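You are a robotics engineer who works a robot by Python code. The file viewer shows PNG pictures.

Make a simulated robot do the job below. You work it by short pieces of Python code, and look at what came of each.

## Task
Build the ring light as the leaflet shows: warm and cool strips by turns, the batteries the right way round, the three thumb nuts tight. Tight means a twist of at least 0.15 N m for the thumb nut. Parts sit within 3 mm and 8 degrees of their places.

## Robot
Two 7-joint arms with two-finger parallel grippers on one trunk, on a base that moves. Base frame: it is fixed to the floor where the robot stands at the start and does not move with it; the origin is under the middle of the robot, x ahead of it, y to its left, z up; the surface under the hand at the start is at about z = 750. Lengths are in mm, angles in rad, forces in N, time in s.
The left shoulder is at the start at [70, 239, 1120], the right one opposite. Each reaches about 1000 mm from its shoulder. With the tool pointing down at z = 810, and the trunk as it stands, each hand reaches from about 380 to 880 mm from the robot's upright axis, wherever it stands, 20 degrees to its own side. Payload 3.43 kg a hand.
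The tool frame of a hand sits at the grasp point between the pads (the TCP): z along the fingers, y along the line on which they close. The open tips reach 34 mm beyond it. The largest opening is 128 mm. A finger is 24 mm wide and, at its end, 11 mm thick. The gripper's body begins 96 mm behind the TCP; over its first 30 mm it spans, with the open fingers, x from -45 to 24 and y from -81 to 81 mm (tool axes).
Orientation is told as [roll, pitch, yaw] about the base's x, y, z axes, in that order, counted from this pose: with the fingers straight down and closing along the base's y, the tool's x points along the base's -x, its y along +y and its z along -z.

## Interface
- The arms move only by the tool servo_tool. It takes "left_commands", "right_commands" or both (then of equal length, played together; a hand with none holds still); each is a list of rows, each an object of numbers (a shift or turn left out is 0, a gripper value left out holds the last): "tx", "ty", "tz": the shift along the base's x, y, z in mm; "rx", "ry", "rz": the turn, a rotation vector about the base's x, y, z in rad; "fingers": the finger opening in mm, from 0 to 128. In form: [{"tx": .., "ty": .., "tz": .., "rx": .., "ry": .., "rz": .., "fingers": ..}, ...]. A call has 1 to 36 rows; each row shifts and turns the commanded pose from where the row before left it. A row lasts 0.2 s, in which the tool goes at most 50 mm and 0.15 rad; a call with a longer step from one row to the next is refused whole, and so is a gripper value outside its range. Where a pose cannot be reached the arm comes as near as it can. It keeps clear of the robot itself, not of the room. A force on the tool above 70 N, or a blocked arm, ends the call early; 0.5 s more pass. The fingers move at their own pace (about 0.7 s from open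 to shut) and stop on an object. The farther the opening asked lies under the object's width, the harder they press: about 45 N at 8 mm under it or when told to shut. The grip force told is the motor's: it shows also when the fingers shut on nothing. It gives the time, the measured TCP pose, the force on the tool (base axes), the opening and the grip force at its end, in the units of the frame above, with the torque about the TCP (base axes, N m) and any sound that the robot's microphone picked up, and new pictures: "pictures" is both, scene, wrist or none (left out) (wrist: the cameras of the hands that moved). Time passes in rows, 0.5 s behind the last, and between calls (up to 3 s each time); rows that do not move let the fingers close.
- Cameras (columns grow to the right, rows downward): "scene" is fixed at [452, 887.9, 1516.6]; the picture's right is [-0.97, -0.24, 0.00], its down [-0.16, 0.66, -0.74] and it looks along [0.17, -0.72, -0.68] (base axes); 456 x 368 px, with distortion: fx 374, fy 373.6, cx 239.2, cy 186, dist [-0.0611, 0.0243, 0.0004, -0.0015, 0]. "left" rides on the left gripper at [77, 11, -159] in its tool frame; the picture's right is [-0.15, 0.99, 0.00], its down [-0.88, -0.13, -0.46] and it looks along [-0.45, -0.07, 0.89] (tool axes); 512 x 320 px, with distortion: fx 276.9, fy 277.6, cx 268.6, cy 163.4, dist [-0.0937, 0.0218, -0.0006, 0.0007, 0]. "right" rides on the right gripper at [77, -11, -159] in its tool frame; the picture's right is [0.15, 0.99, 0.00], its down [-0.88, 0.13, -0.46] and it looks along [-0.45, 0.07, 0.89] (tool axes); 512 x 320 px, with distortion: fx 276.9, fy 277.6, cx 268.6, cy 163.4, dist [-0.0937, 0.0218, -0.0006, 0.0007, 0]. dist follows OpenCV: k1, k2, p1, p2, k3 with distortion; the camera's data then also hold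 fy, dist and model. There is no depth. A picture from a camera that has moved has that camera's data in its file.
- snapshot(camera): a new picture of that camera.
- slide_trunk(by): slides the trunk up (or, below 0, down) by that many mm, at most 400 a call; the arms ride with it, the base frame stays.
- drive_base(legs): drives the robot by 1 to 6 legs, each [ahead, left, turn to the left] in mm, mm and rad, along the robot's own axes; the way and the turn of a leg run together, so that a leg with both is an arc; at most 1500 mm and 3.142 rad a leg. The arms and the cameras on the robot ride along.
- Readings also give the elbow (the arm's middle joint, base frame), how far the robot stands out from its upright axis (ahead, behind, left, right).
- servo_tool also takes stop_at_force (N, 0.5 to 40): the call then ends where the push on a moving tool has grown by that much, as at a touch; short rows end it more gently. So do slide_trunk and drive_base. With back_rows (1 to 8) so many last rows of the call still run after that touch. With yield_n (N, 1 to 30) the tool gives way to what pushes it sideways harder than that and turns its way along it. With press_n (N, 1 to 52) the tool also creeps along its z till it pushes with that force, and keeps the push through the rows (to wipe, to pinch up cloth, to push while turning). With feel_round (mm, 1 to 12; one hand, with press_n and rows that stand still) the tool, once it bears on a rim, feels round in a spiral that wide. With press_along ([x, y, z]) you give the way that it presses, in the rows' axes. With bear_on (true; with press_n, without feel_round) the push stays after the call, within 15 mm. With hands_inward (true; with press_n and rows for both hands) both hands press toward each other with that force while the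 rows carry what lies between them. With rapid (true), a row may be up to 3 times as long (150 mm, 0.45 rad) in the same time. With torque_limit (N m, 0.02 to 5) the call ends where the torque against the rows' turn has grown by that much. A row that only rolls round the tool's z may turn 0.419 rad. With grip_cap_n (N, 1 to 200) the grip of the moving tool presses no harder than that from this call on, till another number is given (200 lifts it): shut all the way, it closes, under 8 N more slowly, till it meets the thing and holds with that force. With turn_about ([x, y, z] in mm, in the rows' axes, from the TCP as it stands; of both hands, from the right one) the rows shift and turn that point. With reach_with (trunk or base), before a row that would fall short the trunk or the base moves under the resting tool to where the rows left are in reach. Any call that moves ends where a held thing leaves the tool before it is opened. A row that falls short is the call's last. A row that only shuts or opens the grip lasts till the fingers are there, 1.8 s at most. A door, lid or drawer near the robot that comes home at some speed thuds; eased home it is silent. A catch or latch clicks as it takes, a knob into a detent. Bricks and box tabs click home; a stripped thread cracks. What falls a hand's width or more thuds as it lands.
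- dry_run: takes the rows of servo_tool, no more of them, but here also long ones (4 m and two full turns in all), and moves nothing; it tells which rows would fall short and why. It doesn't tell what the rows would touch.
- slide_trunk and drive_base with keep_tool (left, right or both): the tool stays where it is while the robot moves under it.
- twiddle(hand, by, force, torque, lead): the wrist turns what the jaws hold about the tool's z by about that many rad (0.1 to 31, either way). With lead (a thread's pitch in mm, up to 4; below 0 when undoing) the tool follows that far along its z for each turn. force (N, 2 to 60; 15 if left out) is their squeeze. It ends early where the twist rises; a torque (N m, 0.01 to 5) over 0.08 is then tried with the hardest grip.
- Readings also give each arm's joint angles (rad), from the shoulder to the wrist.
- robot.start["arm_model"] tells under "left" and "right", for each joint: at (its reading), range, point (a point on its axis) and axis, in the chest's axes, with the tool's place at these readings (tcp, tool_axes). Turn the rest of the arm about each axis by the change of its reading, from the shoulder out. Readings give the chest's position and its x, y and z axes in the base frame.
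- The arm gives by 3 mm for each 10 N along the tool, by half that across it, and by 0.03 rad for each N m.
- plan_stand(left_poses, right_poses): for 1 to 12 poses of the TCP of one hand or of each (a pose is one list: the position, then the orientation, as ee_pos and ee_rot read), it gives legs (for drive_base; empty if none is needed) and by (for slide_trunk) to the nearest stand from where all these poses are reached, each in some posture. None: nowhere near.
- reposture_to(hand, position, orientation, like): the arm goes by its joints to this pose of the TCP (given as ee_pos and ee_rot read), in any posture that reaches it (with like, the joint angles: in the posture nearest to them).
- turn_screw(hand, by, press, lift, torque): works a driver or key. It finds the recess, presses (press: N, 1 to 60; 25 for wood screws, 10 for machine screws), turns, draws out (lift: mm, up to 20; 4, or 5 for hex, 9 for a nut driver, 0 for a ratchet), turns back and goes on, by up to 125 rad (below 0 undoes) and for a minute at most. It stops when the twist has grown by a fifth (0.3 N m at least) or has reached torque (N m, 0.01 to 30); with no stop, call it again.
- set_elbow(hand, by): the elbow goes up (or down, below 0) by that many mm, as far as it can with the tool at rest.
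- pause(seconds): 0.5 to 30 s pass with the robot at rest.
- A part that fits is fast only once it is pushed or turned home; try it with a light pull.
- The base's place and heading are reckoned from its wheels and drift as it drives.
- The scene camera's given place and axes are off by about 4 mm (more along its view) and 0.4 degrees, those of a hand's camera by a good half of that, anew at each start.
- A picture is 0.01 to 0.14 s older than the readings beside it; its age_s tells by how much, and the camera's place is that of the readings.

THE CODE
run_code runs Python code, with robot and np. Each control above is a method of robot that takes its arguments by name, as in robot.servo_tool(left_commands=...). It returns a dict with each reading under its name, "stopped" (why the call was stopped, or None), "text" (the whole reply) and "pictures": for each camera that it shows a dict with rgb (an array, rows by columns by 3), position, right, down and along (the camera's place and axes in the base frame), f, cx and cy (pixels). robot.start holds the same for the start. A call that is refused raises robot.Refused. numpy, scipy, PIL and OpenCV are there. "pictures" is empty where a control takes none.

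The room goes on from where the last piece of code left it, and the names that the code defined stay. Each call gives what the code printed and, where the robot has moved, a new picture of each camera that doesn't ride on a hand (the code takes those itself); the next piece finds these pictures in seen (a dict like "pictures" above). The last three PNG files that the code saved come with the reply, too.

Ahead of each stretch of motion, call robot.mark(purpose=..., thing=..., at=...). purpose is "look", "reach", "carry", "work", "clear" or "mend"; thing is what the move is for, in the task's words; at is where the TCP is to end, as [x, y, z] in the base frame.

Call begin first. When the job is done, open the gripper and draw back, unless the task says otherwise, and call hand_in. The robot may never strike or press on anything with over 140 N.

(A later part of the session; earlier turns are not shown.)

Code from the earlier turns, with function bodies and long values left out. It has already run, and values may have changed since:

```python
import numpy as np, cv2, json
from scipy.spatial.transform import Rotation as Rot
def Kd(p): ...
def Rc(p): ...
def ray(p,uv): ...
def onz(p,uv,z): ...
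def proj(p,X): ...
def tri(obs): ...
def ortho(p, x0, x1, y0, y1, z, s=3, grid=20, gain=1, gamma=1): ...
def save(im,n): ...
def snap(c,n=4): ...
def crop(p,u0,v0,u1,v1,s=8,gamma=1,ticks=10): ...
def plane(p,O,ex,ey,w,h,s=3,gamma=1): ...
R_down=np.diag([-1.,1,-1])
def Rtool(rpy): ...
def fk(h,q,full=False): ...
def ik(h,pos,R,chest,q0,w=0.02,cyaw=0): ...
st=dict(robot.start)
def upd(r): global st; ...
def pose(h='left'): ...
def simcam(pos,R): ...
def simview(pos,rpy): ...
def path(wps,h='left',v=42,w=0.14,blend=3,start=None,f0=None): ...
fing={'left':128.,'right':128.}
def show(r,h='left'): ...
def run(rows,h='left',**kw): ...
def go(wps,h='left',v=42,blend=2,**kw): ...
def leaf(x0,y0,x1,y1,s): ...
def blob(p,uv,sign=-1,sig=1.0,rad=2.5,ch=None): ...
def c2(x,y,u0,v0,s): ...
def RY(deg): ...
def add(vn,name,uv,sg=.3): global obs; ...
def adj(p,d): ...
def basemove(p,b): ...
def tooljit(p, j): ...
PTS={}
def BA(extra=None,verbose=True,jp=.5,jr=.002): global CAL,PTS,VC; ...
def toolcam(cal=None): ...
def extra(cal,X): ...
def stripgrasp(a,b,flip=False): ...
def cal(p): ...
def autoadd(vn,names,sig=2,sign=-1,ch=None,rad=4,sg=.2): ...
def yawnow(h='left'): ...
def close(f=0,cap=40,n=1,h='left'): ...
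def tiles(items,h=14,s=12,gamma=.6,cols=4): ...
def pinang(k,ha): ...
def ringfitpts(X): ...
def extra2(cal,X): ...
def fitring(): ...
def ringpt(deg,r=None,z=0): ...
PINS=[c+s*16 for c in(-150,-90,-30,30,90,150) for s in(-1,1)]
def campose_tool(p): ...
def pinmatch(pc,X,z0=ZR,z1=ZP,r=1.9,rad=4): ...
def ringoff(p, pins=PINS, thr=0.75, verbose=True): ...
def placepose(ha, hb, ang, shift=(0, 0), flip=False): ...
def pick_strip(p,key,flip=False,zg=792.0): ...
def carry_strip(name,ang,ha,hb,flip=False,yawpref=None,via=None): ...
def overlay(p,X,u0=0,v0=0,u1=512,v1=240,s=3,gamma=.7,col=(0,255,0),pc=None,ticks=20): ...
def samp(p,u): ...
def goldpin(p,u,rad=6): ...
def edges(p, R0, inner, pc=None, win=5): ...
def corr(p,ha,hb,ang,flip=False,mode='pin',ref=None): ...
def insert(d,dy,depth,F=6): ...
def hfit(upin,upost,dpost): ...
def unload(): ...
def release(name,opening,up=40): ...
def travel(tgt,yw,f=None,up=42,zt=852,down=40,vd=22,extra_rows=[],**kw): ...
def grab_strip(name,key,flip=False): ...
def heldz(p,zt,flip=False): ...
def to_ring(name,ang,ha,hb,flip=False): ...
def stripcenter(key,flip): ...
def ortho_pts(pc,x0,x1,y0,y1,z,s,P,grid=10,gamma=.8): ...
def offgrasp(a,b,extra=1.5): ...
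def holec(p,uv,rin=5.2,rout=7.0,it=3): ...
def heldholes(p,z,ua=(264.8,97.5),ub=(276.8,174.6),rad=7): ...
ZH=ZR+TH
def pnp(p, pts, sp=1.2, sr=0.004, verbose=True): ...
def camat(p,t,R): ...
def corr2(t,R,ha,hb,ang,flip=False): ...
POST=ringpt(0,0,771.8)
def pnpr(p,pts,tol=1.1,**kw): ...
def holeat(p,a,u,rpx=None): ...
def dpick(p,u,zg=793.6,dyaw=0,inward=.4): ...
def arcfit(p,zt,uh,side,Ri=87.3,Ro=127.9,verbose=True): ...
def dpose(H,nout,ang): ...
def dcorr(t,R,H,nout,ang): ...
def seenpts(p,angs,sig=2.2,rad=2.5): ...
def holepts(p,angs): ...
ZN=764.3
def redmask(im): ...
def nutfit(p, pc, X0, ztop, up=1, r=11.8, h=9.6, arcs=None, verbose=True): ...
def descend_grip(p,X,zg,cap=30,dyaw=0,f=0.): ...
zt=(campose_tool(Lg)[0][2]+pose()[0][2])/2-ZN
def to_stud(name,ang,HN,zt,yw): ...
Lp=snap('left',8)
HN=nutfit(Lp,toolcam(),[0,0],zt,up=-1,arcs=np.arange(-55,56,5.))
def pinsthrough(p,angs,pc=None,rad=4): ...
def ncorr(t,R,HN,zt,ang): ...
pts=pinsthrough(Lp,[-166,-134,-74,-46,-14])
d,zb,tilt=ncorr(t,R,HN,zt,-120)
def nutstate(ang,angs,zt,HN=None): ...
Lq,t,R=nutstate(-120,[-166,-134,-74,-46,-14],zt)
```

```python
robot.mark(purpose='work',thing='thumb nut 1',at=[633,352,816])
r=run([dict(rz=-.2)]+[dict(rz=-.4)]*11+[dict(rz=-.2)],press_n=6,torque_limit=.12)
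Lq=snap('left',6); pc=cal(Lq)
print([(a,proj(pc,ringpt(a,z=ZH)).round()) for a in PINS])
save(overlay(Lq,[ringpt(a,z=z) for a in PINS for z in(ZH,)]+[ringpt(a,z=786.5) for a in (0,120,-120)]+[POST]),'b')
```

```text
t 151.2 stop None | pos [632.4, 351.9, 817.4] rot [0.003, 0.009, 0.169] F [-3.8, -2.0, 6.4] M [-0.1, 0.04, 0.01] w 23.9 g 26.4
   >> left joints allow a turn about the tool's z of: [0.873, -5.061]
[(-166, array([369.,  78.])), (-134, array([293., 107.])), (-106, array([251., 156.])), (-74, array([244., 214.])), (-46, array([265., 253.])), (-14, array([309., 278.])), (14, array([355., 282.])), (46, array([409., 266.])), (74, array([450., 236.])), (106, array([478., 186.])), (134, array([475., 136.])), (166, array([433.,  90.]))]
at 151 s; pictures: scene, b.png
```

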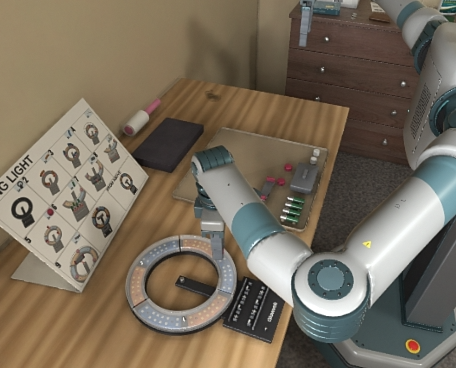

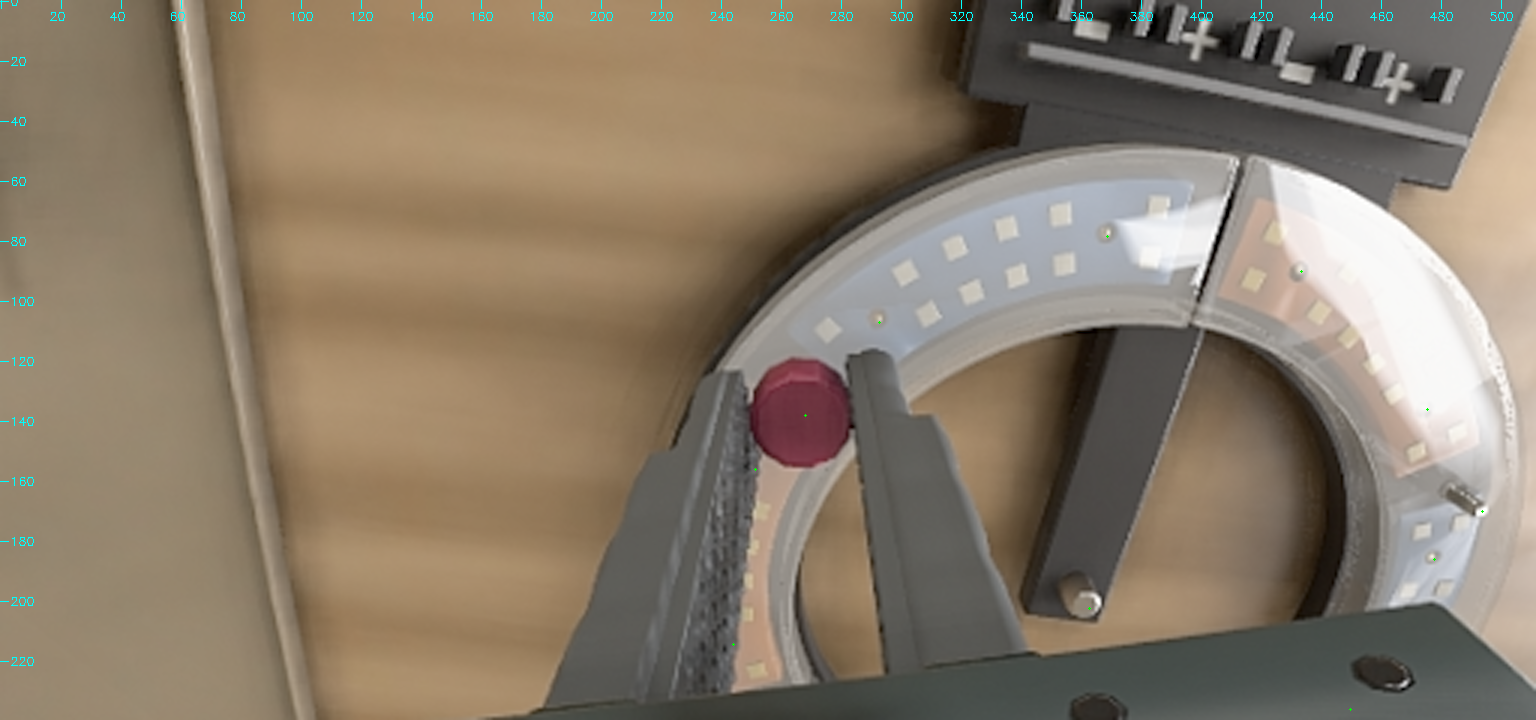

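```python
t,R,e=pnpr(Lq,pinsthrough(Lq,[-166,-134,166,106])); ncorr(t,R,HN,zt,-120)
r=upd(robot.twiddle(hand='left',by=28,force=20,torque=.22,lead=.8)); show(r)
print({k:v for k,v in r.items() if not k.startswith(('left_','right_','chest')) and k not in('text','pictures')})
Lq=snap('left',6)
save(overlay(Lq,[ringpt(a,z=z) for a in PINS for z in(ZH,)]+[ringpt(a,z=786.5) for a in (0,120,-120)]+[POST]),'b')
```

```text
drop [431.9  91.1] 1.8
pnp [1.12 0.53 0.36] [-0.0013 -0.0003  0.0023] res [[0.0, -0.4], [0.1, 0.6], [-0.1, -0.0]]
correction [-1.12  0.64] nut bottom 781.6 tilt [0.0002 0.0044]
t 216.6 stop None | pos [633.4, 352.1, 816.1] rot [0.003, 0.008, -0.352] F [-0.3, 0.6, 0.1] M [0.03, 0.01, -0.01] w 37.9 g 0.2
   >> fingers rolled: 19.373
   >> strokes: 7
{'stopped': None, 'time': 216.6, 'trunk travel left (down, up)': [-604.0, 336.0], 'robot x, y, heading': [84.1, -2.3, -0.003], 'stands out': [606.0, 299.0, 667.0, 718.0], 'fingers rolled': 19.373, 'strokes': 7}
at 217 s; pictures: scene, b.png
```

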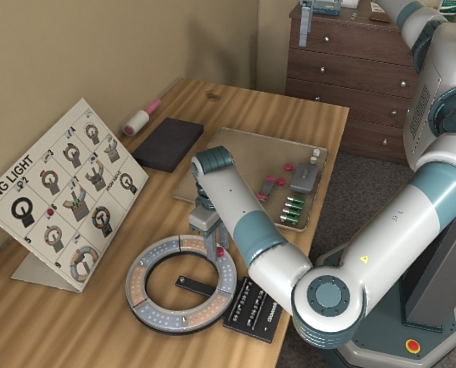

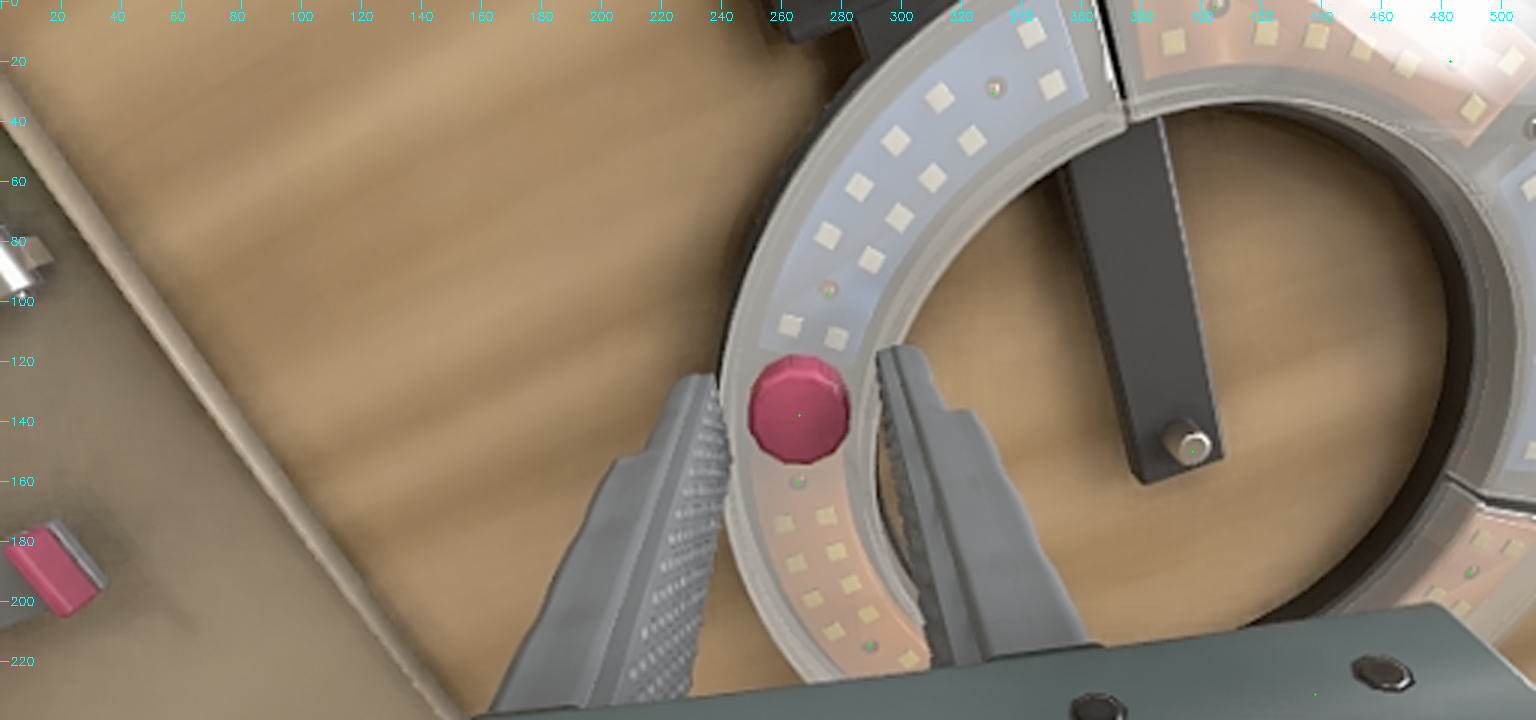

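```python
print(r['text'])
fing['left']=38.
def nutheight(p,ang,angs):
    t,R,e=pnpr(p,pinsthrough(p,angs)); pc=camat(p,t,R); out=[]
    for z in(786,792):
        out.append(nutfit(p,pc,ringpt(ang),z,arcs=np.arange(-55,56,5.),verbose=False)-ringpt(ang)[:2])
    v=(out[1]-out[0])/6; k=-(out[0]@v)/(v@v); print('nut top z',(786+k).round(2),'side',(out[0]+k*v).round(2),'tcp',t.round(1)); return 786+k,t,R
nutheight(Lq,-120,[-166,-134,-106,-74,46])
```

```text
time: 216.6
left_ee_pos: [633.4, 352.1, 816.1]
left_ee_rot: [0.003, 0.008, -0.352]
left_force: [-0.3, 0.6, 0.1]
left_mean force: [-0.05, 0.06, -0.01]
left_moment: [0.03, 0.01, -0.01]
left_grip_width: 37.9
left_grasp_force: 0.2
left_joint angles: [1.105, 1.002, -1.131, 1.927, -1.789, 1.698, -2.632]
left_elbow: [389.9, 584.4, 1023.4]
right_ee_pos: [540.5, -440.8, 1060.3]
right_ee_rot: [0.0, 0.002, -0.003]
right_force: [-0.2, -0.5, 0.6]
right_mean force: [-0.17, -0.02, 0.26]
right_moment: [-0.01, -0.02, 0.01]
right_grip_width: 128.0
right_grasp_force: 0.0
right_joint angles: [1.82, 1.283, -1.358, 2.026, -1.295, 1.939, -2.337]
right_elbow: [299.5, -640.5, 1166.8]
trunk travel left (down, up): [-604.0, 336.0]
robot x, y, heading: [84.1, -2.3, -0.003]
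stands out: [606.0, 299.0, 667.0, 718.0]
chest position: [86.8, -0.7, 1124.8]
chest axes: [[1.0, -0.0028, -0.0033], [0.0028, 1.0, 0.0003], [0.0033, -0.0003, 1.0]]
fingers rolled: 19.373
strokes: 7
pnp [ 0.97 -0.73 -1.55] [ 0.0034 -0.0001  0.0032] res [[0.0, 0.3], [0.0, 0.9], [-0.1, -0.9], [-0.4, -0.2], [0.4, -0.2]]
nut top z 790.61 side [-0.   -0.01] tcp [635.1 350.8 815.2]
at 217 s; pictures: none, as the robot has not moved
```

```python
r=upd(robot.twiddle(hand='left',by=20,force=20,torque=.22,lead=.8)); show(r)
Lq2=snap('left',6); pc=cal(Lq2)
save(overlay(Lq2,[ringpt(a,z=z) for a in PINS for z in(ZH,)]+[ringpt(a,z=786.5) for a in (0,120,-120)]+[POST]),'b')
```

```text
t 248.3 stop the twist at the wrist rose to the torque asked for | pos [633.0, 352.0, 815.9] rot [-0.002, -0.002, 2.511] F [-0.7, -0.1, 1.3] M [0.0, 0.0, 0.01] w 37.7 g 0.1
   >> fingers rolled: 3.159
   >> strokes: 4
   >> stopped: the twist at the wrist rose to the torque asked for
at 248 s; pictures: scene, b.png
```

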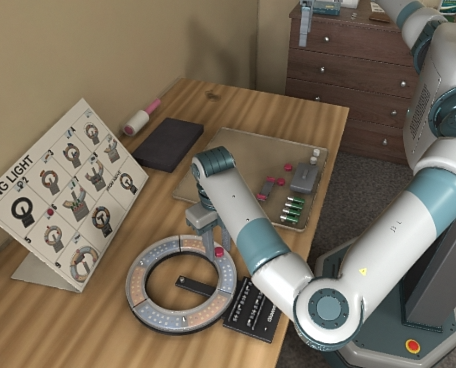

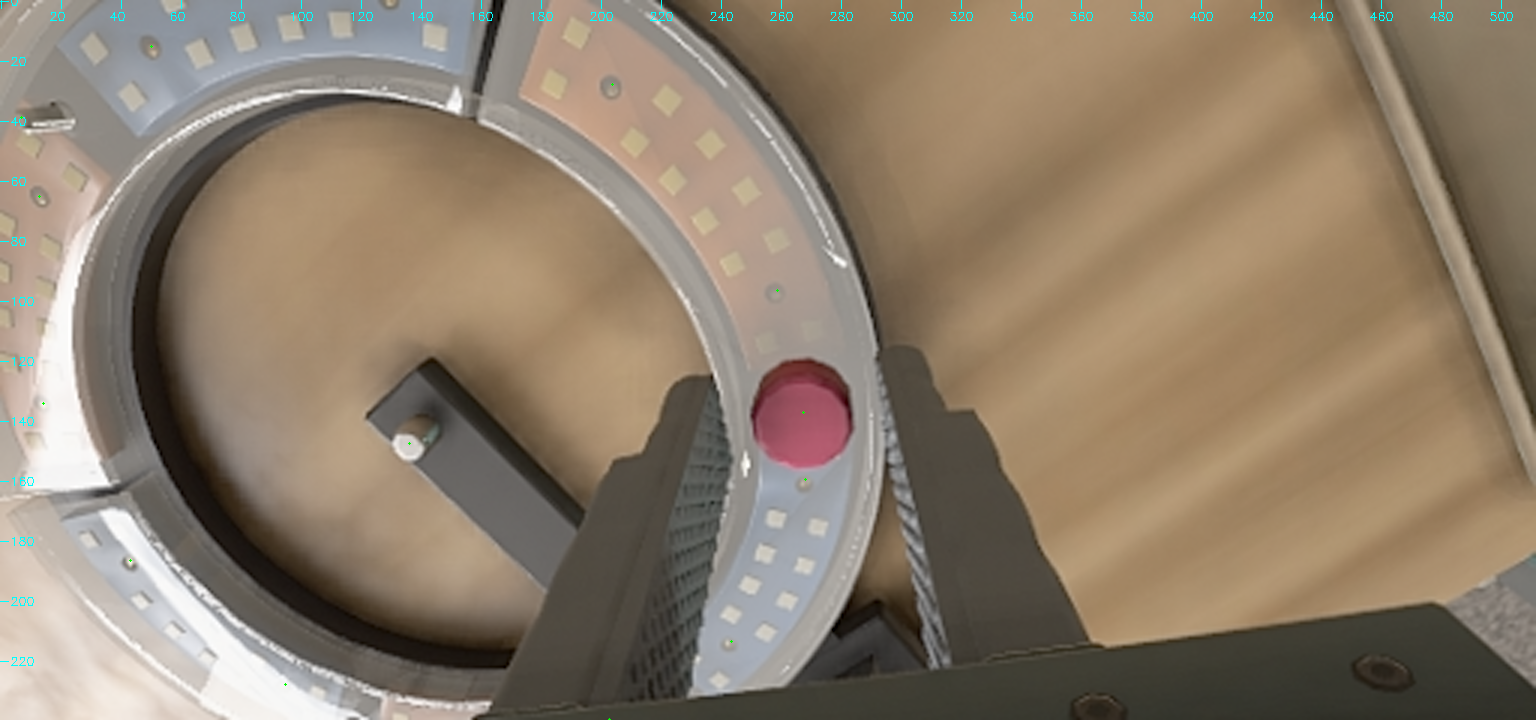

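```python
nutheight(Lq2,-120,[-166,-134,-106,-74,-14,14,74])
p,_=pose(); robot.mark(purpose='clear',thing='thumb nut 1',at=list(p+[0,0,30]))
robot.mark(purpose='reach',thing='thumb nut 2',at=[529,32,791])
travel([529.0,31.9,826],202,f=34,up=35,zt=860,down=22)
Ln=snap('left',8); pc=cal(Ln); X=nutfit(Ln,pc,PTS['nut2'],ZN,r=12.2)
def footprint(X,yw,w,z=0):
    R=RY(yw); return np.array([np.r_[X[:2],z]+R@[x,s*(w/2+y),0] for s in(1,-1) for x in(-12,-6,0,6,12) for y in(0,11)])
save(ortho_pts(pc,470,600,-70,110,775,7,footprint(X,202,34)),'a')
```

```text
drop [266.5 155.3] 3.3
pnp [-0.44 -0.44 -0.7 ] [-0.0024 -0.0059  0.0004] res [[0.1, -0.4], [0.5, 0.0], [0.1, 0.1], [-0.3, -0.1], [0.1, 1.1], [-0.5, -0.9]]
nut top z 792.13 side [-0.35 -0.34] tcp [632.8 351.6 815.4]
t 251.8 stop None | pos [530.2, 30.9, 826.9] rot [-0.002, 0.005, -2.755] F [0.3, -0.7, -1.1] M [-0.01, 0.01, 0.0] w 33.7 g 0.0
   >> left joints allow a turn about the tool's z of: [5.061, -0.873]
nut [528.68  31.07] r 12.93 n 35 rms 0.29
at 252 s; pictures: scene, a.png
```

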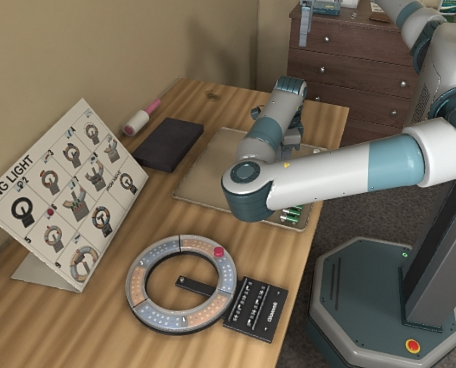

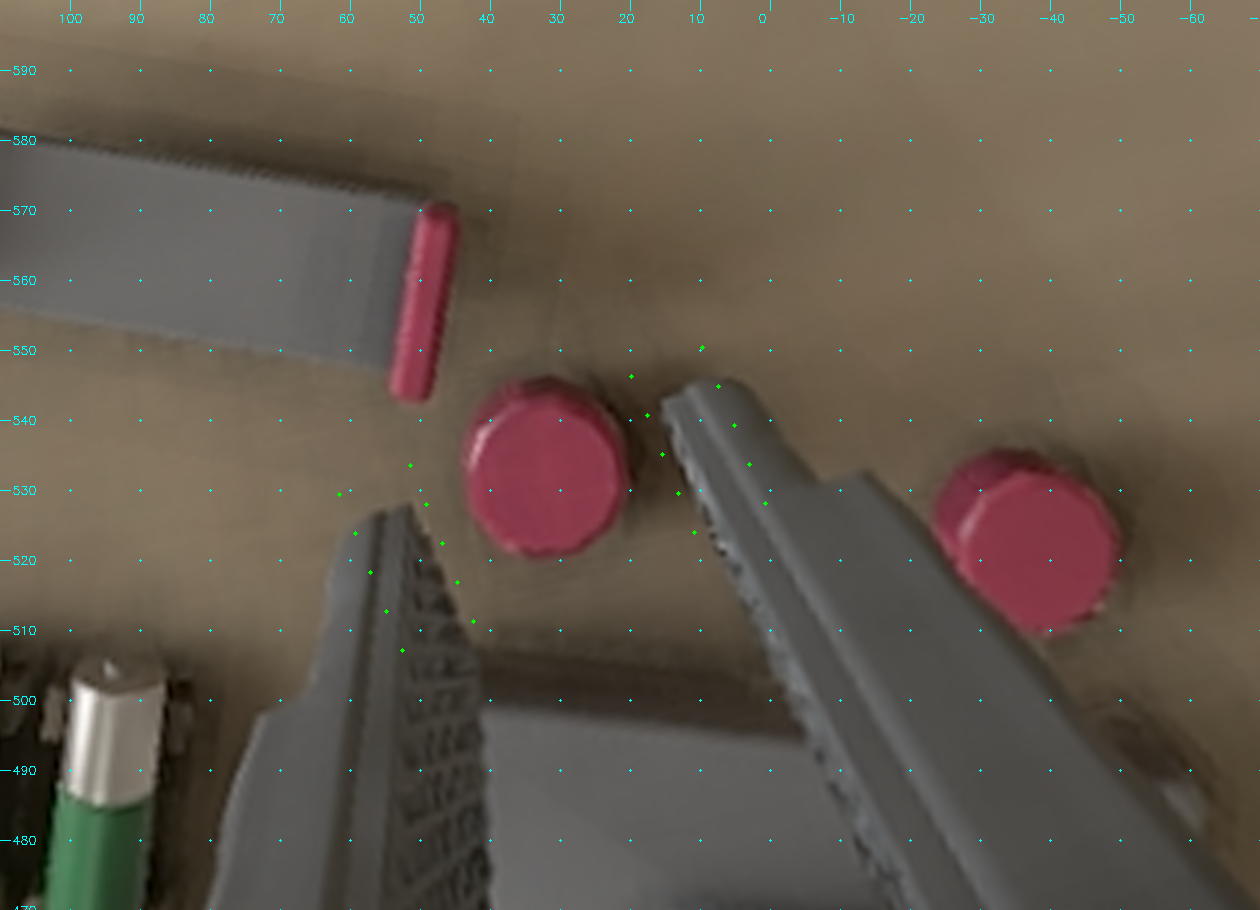

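```python
descend_grip(Ln,X+[.4,.2],791.8,dyaw=-7)
Lg=snap('left',8); zt=(campose_tool(Lg)[0][2]+pose()[0][2])/2-ZN; print(zt)
HN=nutfit(Lg,toolcam(),[0,0],zt,up=-1,arcs=np.arange(-55,56,5.))
assert 22.5<st['left_grip_width']<25 and abs(HN[0])<2.5
to_stud('thumb nut 2',0,HN,zt+.8,300)
Lp=snap('left',8); pc=cal(Lp)
HN=nutfit(Lp,toolcam(),[0,0],zt,up=-1,arcs=np.arange(-55,56,5.))
print([(a,proj(pc,ringpt(a,z=ZH)).round()) for a in PINS])
save(overlay(Lp,[ringpt(a,z=z) for a in PINS for z in(ZH,)]+[ringpt(a,z=786.5) for a in (0,120,-120)]+[POST]),'b')
```

```text
pick [-0.68  1.52] -35.5
t 253.9 stop None | pos [529.3, 33.3, 792.1] rot [-0.003, 0.003, -2.873] F [0.1, 0.2, -0.2] M [0.0, -0.04, -0.05] w 24.2 g 26.7
   >> left joints allow a turn about the tool's z of: [5.061, -1.047]
27.51169064929286
nut [-1.07 -0.13] r 11.84 n 23 rms 0.13
t 259.1 stop None | pos [806.3, 425.6, 828.5] rot [0.004, -0.002, -1.053] F [0.1, 0.2, 0.3] M [-0.02, 0.0, 0.0] w 24.2 g 26.7
   >> left joints allow a turn about the tool's z of: [5.411, -0.524]
nut [-1.   -0.16] r 11.77 n 23 rms 0.13
[(-166, array([ 1., 29.])), (-134, array([ 31., 106.])), (-106, array([ 76., 154.])), (-74, array([138., 181.])), (-46, array([194., 180.])), (-14, array([248., 148.])), (14, array([278.,  94.])), (46, array([276.,  10.])), (74, array([235., -65.])), (106, array([ 147., -117.])), (134, array([  65., -111.])), (166, array([  7., -47.]))]
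at 259 s; pictures: scene, b.png
```

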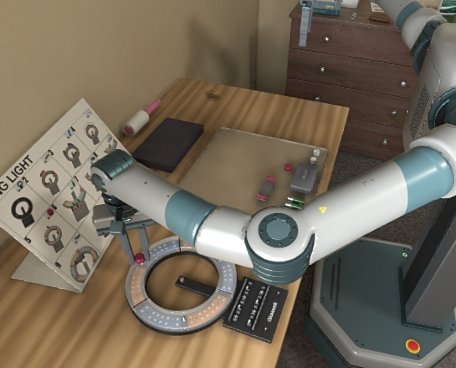

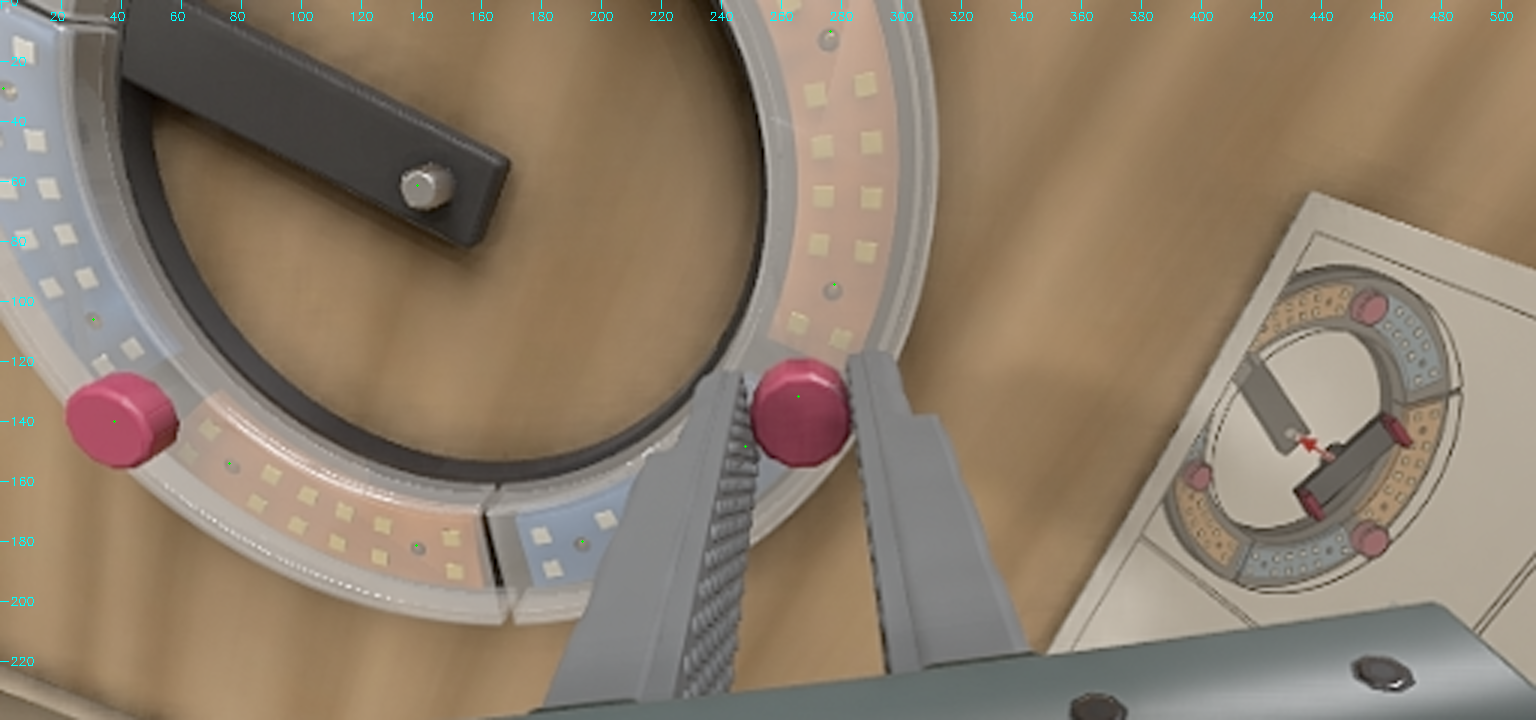

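```python
pts=pinsthrough(Lp,[-134,-106,-74,-46,14,46]); t,R,e=pnpr(Lp,pts); d,zb,tilt=ncorr(t,R,HN,zt,0); pc=camat(Lp,t,R)
def circ(X,r,z,n=24): return np.array([[X[0]+r*np.cos(a),X[1]+r*np.sin(a),z] for a in np.linspace(0,2*np.pi,n,endpoint=False)])
def sideheight(p,pc,ang):
    X=ringpt(ang); aw=(X-pc['position'])[:2]; aw/=np.linalg.norm(aw); out=[]
    for s in(1,-1):
        zz=np.arange(765,805,.05); u=proj(pc,np.c_[np.tile(X[:2]+s*aw*11.8,(len(zz),1)),zz]); m=redmask(samp(p,u[None])[0])>.5
        out.append(zz[m].max() if s>0 else zz[m].min())
    print('nut',ang,'top rim z',round(out[0],1),'foot z',round(out[1],1),'view angle',np.degrees(np.arctan2(np.linalg.norm((X-pc['position'])[:2]),pc['position'][2]-785)).round())
sideheight(Lp,pc,-120)
X,res=tri([(pc,c2(108,425,0,0,3)),(camat(Lq2,*pnpr(Lq2,pinsthrough(Lq2,[-166,-134,-106,-74,-14]))[:2]),c2(802,423,0,0,3))]); print('top centre',X,res)
save(overlay(Lp,np.r_[circ(ringpt(-120),11.8,778.5),circ(ringpt(-120),11.8,788.5)],5,110,85,170,16,pc=pc,ticks=10),'a')
```

```text
pnp [-0.19  2.22  1.11] [-0.0008 -0.0001  0.0034] res [[0.6, 0.9], [-0.5, -0.3], [-0.6, -0.4], [-0.0, 0.3], [0.2, -0.3], [0.2, -0.2]]
correction [-1.34 -0.92] nut bottom 792.2 tilt [ 0.0028 -0.0046]
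nut -120 top rim z 790.3 foot z 778.5 view angle 46.0
 drop [266.5 155.3] 3.3
pnp [-0.44 -0.63 -0.53] [-0.0017 -0.0055  0.0006] res [[-0.0, -0.5], [0.4, 0.1], [-0.0, 0.3], [-0.2, -0.0]]
top centre [632.5557661  351.7951158  788.78522587] [[0.0, 0.0], [0.0, 0.0]]
at 259 s; pictures: a.png
```

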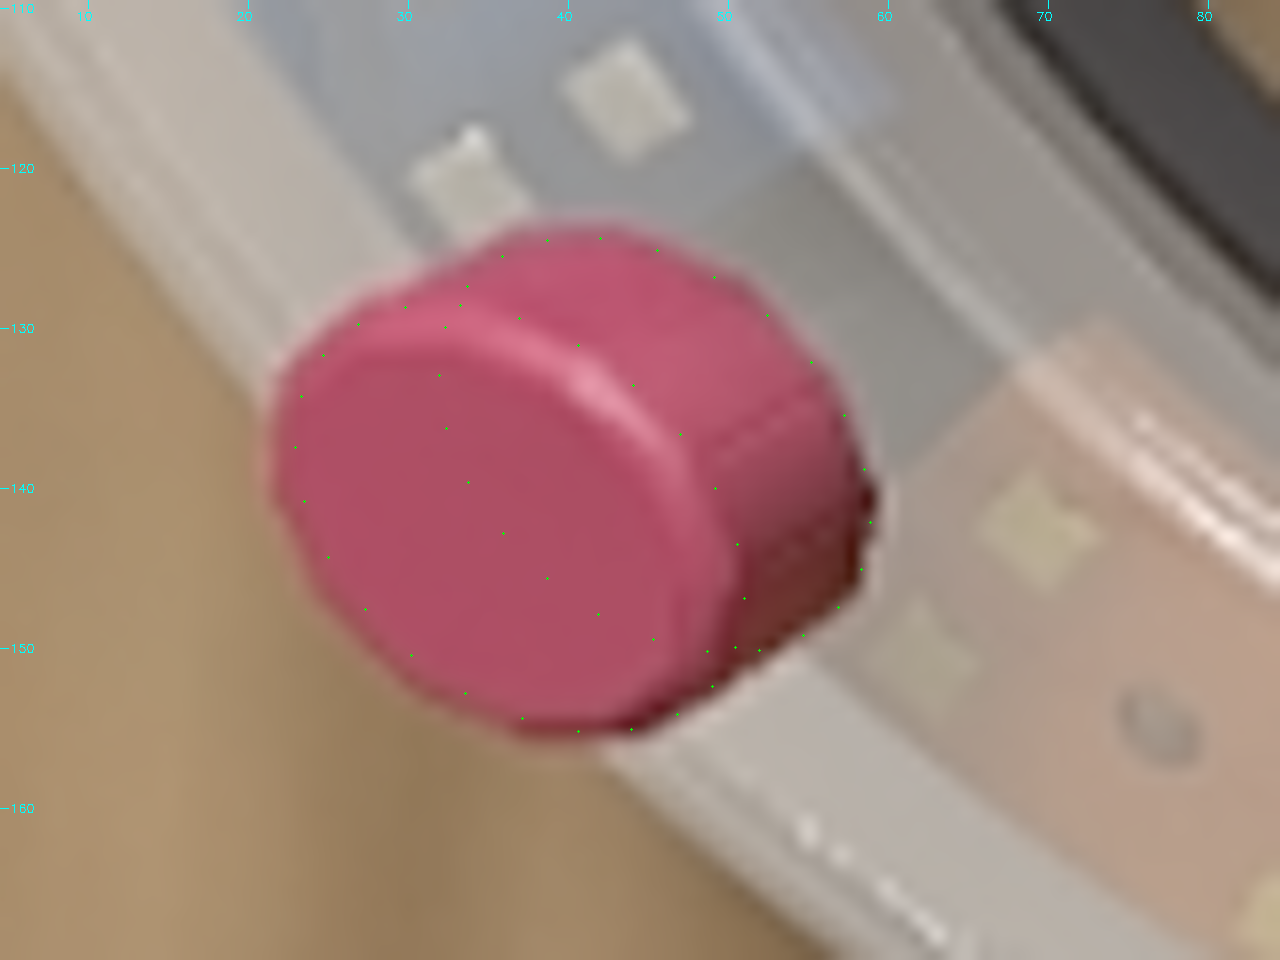

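```python
r=run([dict(tx=d[0],ty=d[1],tz=-1.)]+[dict(tz=-2.)]*7,stop_at_force=4)
Lq,t,R=nutstate(0,[-134,-106,-74,-46,14,46],zt)
```

```text
t 261.1 stop stopped in row 7 (left hand): the force on the tool changed by as much as was asked; the commanded pose now lies on the row's line, as far along as the tool got | pos [803.9, 423.3, 817.8] rot [0.004, -0.002, -1.053] F [-0.3, 1.6, 0.2] M [-0.01, -0.04, -0.02] w 24.2 g 26.8
   >> left joints allow a turn about the tool's z of: [5.411, -0.524]
   >> stopped in row 7 (left hand): the force on the tool changed by as much as was asked; the commanded pose now lies on the row's line, as far along as the tool got
 drop [ 22.2 108.7] 1.3
pnp [1.66 1.25 0.68] [-0.0008 -0.0003  0.0028] res [[0.0, -0.0], [-0.1, -0.1], [0.2, 0.4], [0.2, -0.3], [-0.1, 0.0]]
nut [-1.   -0.17] r 11.76 n 23 rms 0.12
correction [-0.54  0.18] nut bottom 782.3 tilt [ 0.0034 -0.0059]
at 261 s; pictures: scene
```

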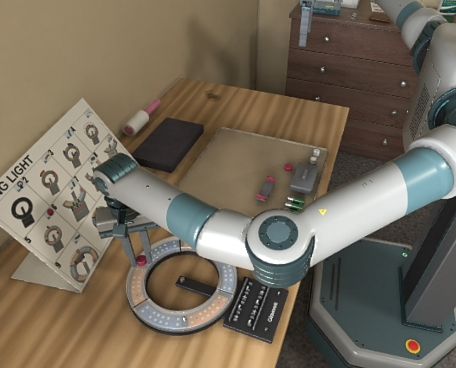

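```python
robot.mark(purpose='work',thing='thumb nut 2',at=[804,423,815])
FWD=[dict(rz=-.2)]+[dict(rz=-.4)]*12+[dict(rz=-.2)]
BACK=[dict(rz=.2)]+[dict(rz=.4)]*12+[dict(rz=.2)]
r=run(FWD,press_n=5,torque_limit=.12)
Lq=snap('left',4); pc=cal(Lq)
save(overlay(Lq,[ringpt(a,z=z) for a in PINS for z in(ZH,)]+[ringpt(a,z=786.5) for a in (0,120,-120)]+[POST]),'b')
```

```text
t 265.4 stop None | pos [802.7, 423.6, 817.9] rot [0.004, 0.001, 0.033] F [-0.1, -1.9, 5.1] M [0.0, -0.03, 0.04] w 24.2 g 27.2
   >> left joints allow a turn about the tool's z of: [0.175, -5.76]
at 265 s; pictures: scene, b.png
```

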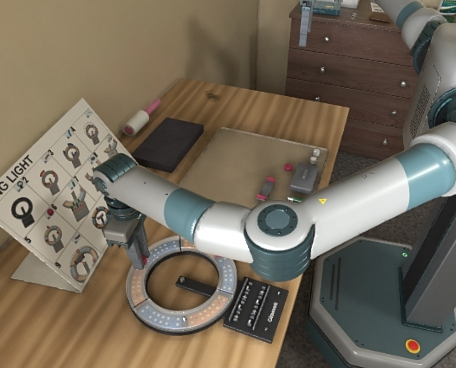

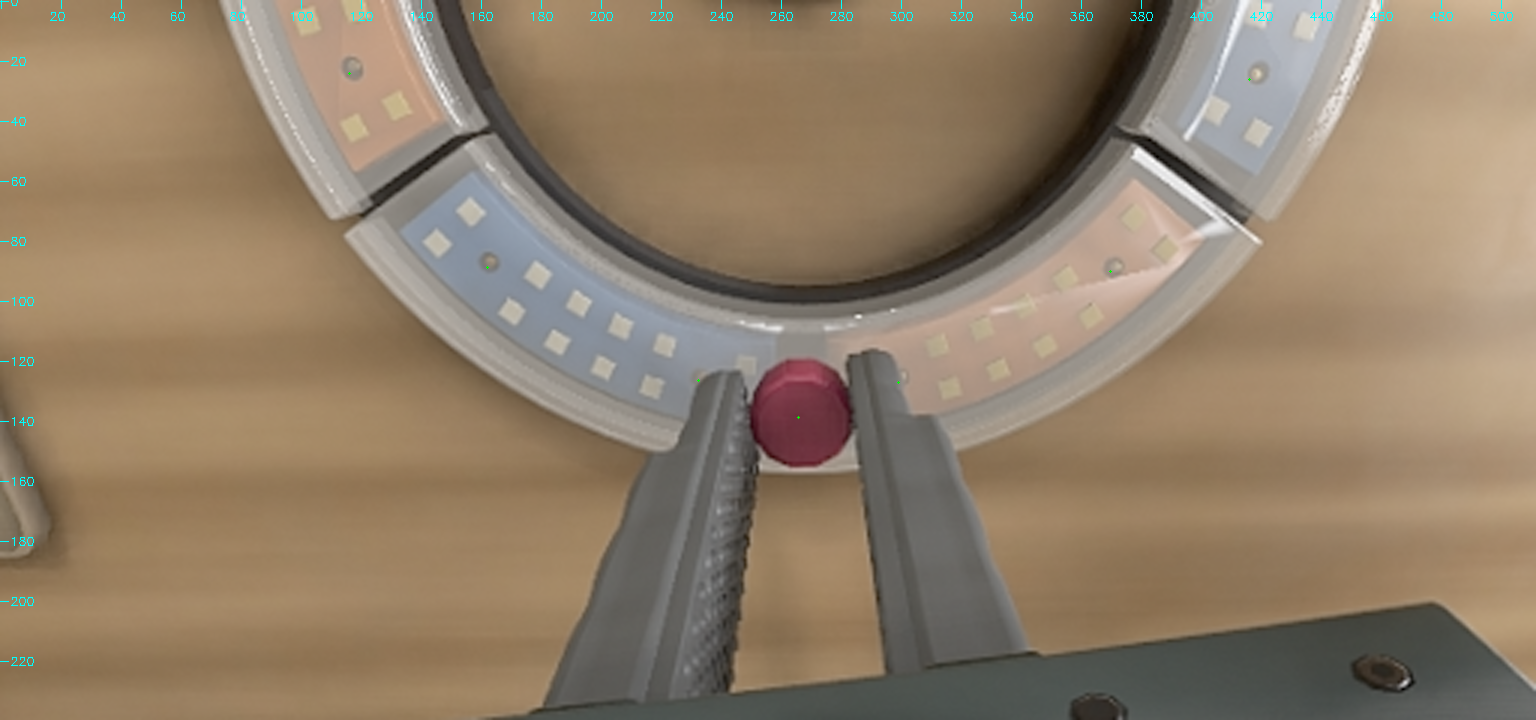

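```python
def stroke(n=12,cap=10,first=None):
    B=[dict(rz=.2)]+[dict(rz=.4)]*n+[dict(rz=.2)]; F=[{k:-v for k,v in b.items()} for b in B]
    r=upd(robot.servo_tool(left_commands=[dict(fingers=34.)]+([first] if first else [])+B+[dict(fingers=0.)],grip_cap_n=cap)); fing['left']=0.
    print('regrip',r['stopped'],r['left_ee_pos'],r['left_force'],r['left_grip_width'],r['left_grasp_force'])
    if r['stopped']: return r
    r=upd(robot.servo_tool(left_commands=F,torque_limit=.10))
    print('turned',r['stopped'],r['left_ee_pos'],r['left_ee_rot'],r['left_force'],r['left_moment'],r['time'])
    return r
for i in range(3):
    r=stroke(first=dict(tx=1.,tz=.5) if i==0 else None)
    if r['stopped']: break
Lq=snap('left',4)
save(overlay(Lq,[ringpt(a,z=z) for a in PINS for z in(ZH,)]+[ringpt(a,z=786.5) for a in (0,120,-120)]+[POST]),'b')
```

```text
regrip None [803.2, 422.8, 815.7] [-1.2, -1.6, -0.5] 24.2 8.3
turned None [804.2, 425.1, 816.0] [0.004, 0.004, 0.028] [-3.4, 0.2, -0.1] [-0.05, 0.03, 0.03] 274.1
regrip None [804.0, 424.1, 817.3] [-2.4, -1.1, -0.3] 24.2 8.9
turned None [804.3, 424.0, 815.5] [0.007, 0.002, 0.035] [0.1, 0.6, -0.9] [-0.01, 0.0, -0.04] 282.6
regrip None [804.2, 424.9, 816.8] [1.0, 2.0, 2.1] 24.2 10.5
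turned None [803.7, 425.1, 815.1] [0.006, 0.001, 0.035] [0.1, 1.7, 0.5] [-0.08, 0.01, 0.01] 291.2
at 291 s; pictures: scene, b.png
```

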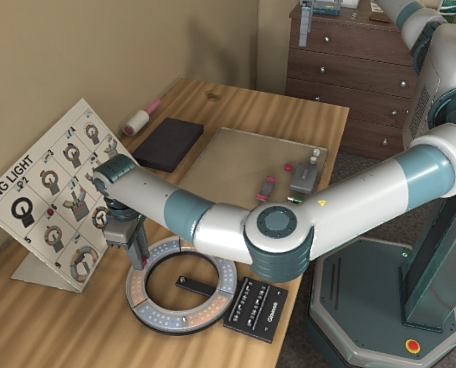

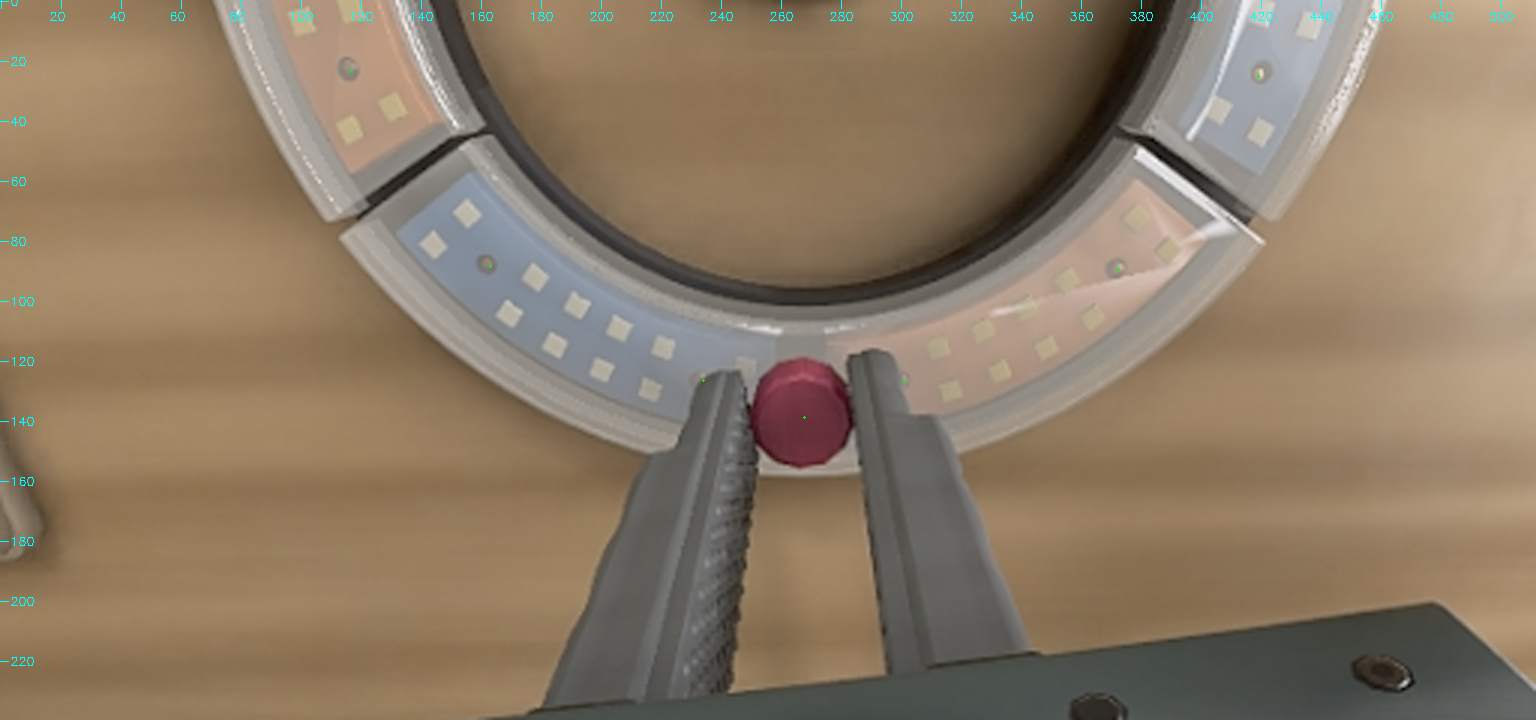

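```python
def finish():
    run([dict(fingers=34.),dict(rz=.2)]+[dict(rz=.4)]*8+[dict(rz=.2)],grip_cap_n=30)
    r=upd(robot.twiddle(hand='left',by=15,force=20,torque=.22,lead=.8)); show(r); fing['left']=38.
    return r
r=finish()
Lq=snap('left',4)
save(overlay(Lq,[ringpt(a,z=z) for a in PINS for z in(ZH,)]+[ringpt(a,z=786.5) for a in (0,120,-120)]+[POST]),'b')
```

```text
t 294.2 stop None | pos [803.8, 424.5, 816.6] rot [0.001, -0.001, -2.652] F [0.1, -0.9, 0.2] M [0.05, -0.01, -0.02] w 34.4 g 0.1
   >> left joints allow a turn about the tool's z of: [3.84, -2.094]
t 321.2 stop the twist at the wrist rose to the torque asked for | pos [803.9, 423.7, 816.2] rot [0.002, 0.0, 1.817] F [0.7, 0.1, 0.8] M [-0.01, 0.04, 0.01] w 37.5 g 0.1
   >> fingers rolled: 4.904
   >> strokes: 4
   >> stopped: the twist at the wrist rose to the torque asked for
at 321 s; pictures: scene, b.png
```

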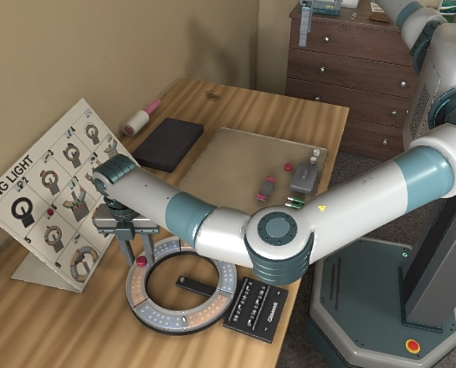

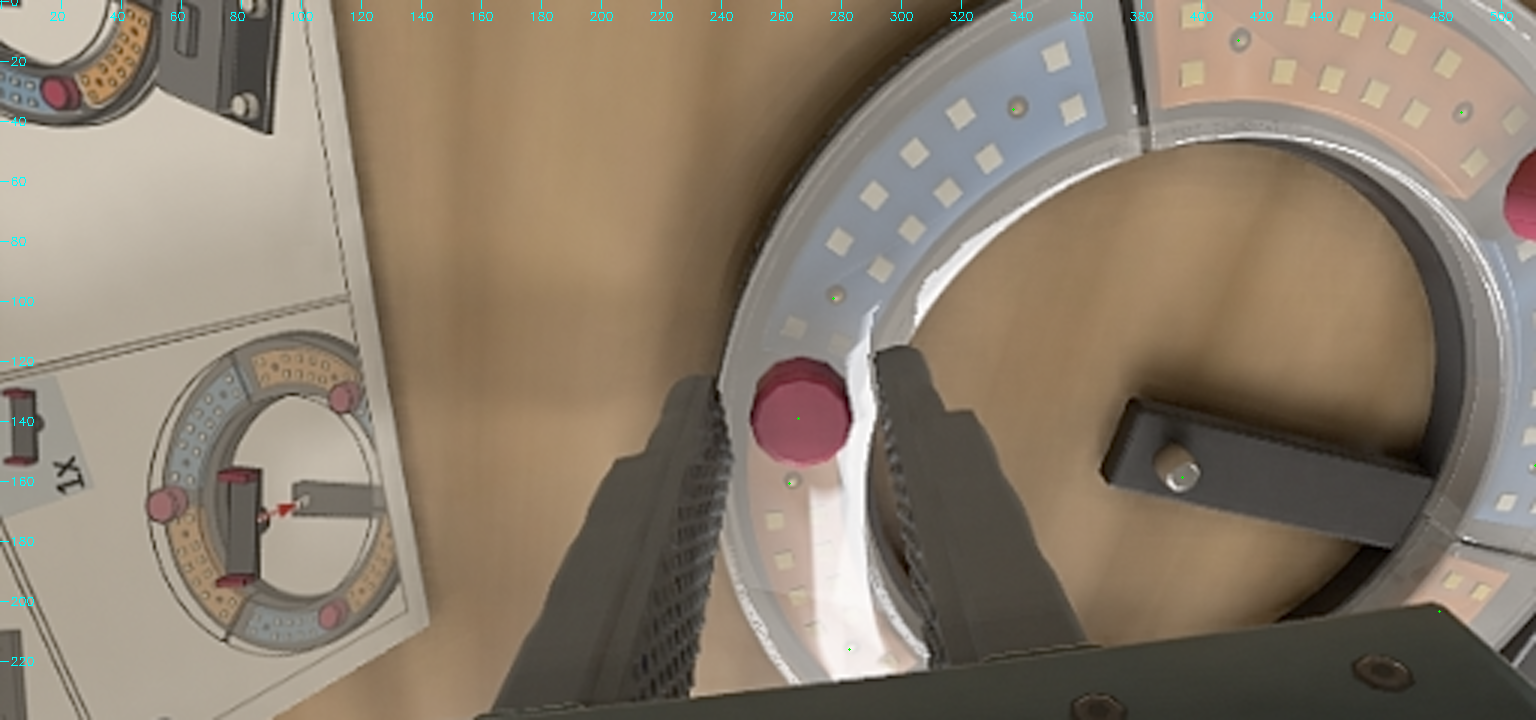

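```python
p,_=pose(); robot.mark(purpose='clear',thing='thumb nut 2',at=list(p+[0,0,30]))
robot.mark(purpose='reach',thing='thumb nut 3',at=[517.7,-40.8,791])
travel([517.7,-40.8,822],176,f=35,up=35,zt=860,down=25)
Ln=snap('left',8); pc=cal(Ln); X=nutfit(Ln,pc,PTS['nut3'],ZN,r=12.2); Ln3=Ln
save(ortho_pts(pc,400,580,-160,70,775,6,footprint(X,176,35)),'a')
assert np.linalg.norm(X-PTS['nut3'][:2])<3
descend_grip(Ln,X+[.4,0],792)
Lg=snap('left',8); zt=(campose_tool(Lg)[0][2]+pose()[0][2])/2-ZN; print(zt)
HN=nutfit(Lg,toolcam(),[0,0],zt,up=-1,arcs=np.arange(-55,56,5.))
assert 22.5<st['left_grip_width']<25 and abs(HN[0])<2.5
to_stud('thumb nut 3',120,HN,zt+.8,305)
Lp=snap('left',8); pc=cal(Lp)
HN=nutfit(Lp,toolcam(),[0,0],zt,up=-1,arcs=np.arange(-55,56,5.))
print([(a,proj(pc,ringpt(a,z=ZH)).round()) for a in PINS])
save(overlay(Lp,[ringpt(a,z=z) for a in PINS for z in(ZH,)]+[ringpt(a,z=786.5) for a in (0,120,-120)]+[POST]),'b')
```

```text
t 325.8 stop None | pos [517.6, -39.7, 820.2] rot [-0.002, -0.002, 3.067] F [-0.3, -0.4, -0.3] M [-0.01, 0.01, -0.02] w 35.4 g 0.1
   >> left joints allow a turn about the tool's z of: [4.712, -1.222]
nut [516.45 -41.28] r 12.27 n 35 rms 0.14
pick [-0.68 -0.17] -28.8
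t 327.7 stop None | pos [517.6, -39.3, 792.9] rot [-0.003, -0.003, 3.067] F [-0.1, -0.4, 0.7] M [0.0, 0.01, 0.02] w 23.8 g 26.4
   >> left joints allow a turn about the tool's z of: [4.712, -1.396]
29.392201476730406
nut [ 0.33 -0.34] r 11.68 n 23 rms 0.18
t 333.4 stop None | pos [656.0, 536.9, 833.5] rot [0.002, 0.005, -0.957] F [0.1, 0.6, -0.3] M [0.01, 0.04, 0.0] w 23.8 g 25.7
   >> left joints allow a turn about the tool's z of: [5.585, -0.349]
nut [ 0.18 -0.44] r 11.65 n 23 rms 0.19
[(-166, array([157., 194.])), (-134, array([164., 241.])), (-106, array([191., 272.])), (-74, array([236., 291.])), (-46, array([279., 293.])), (-14, array([325., 278.])), (14, array([356., 250.])), (46, array([369., 205.])), (74, array([352., 163.])), (106, array([300., 128.])), (134, array([238., 125.])), (166, array([180., 153.]))]
at 333 s; pictures: scene, a.png, b.png
```

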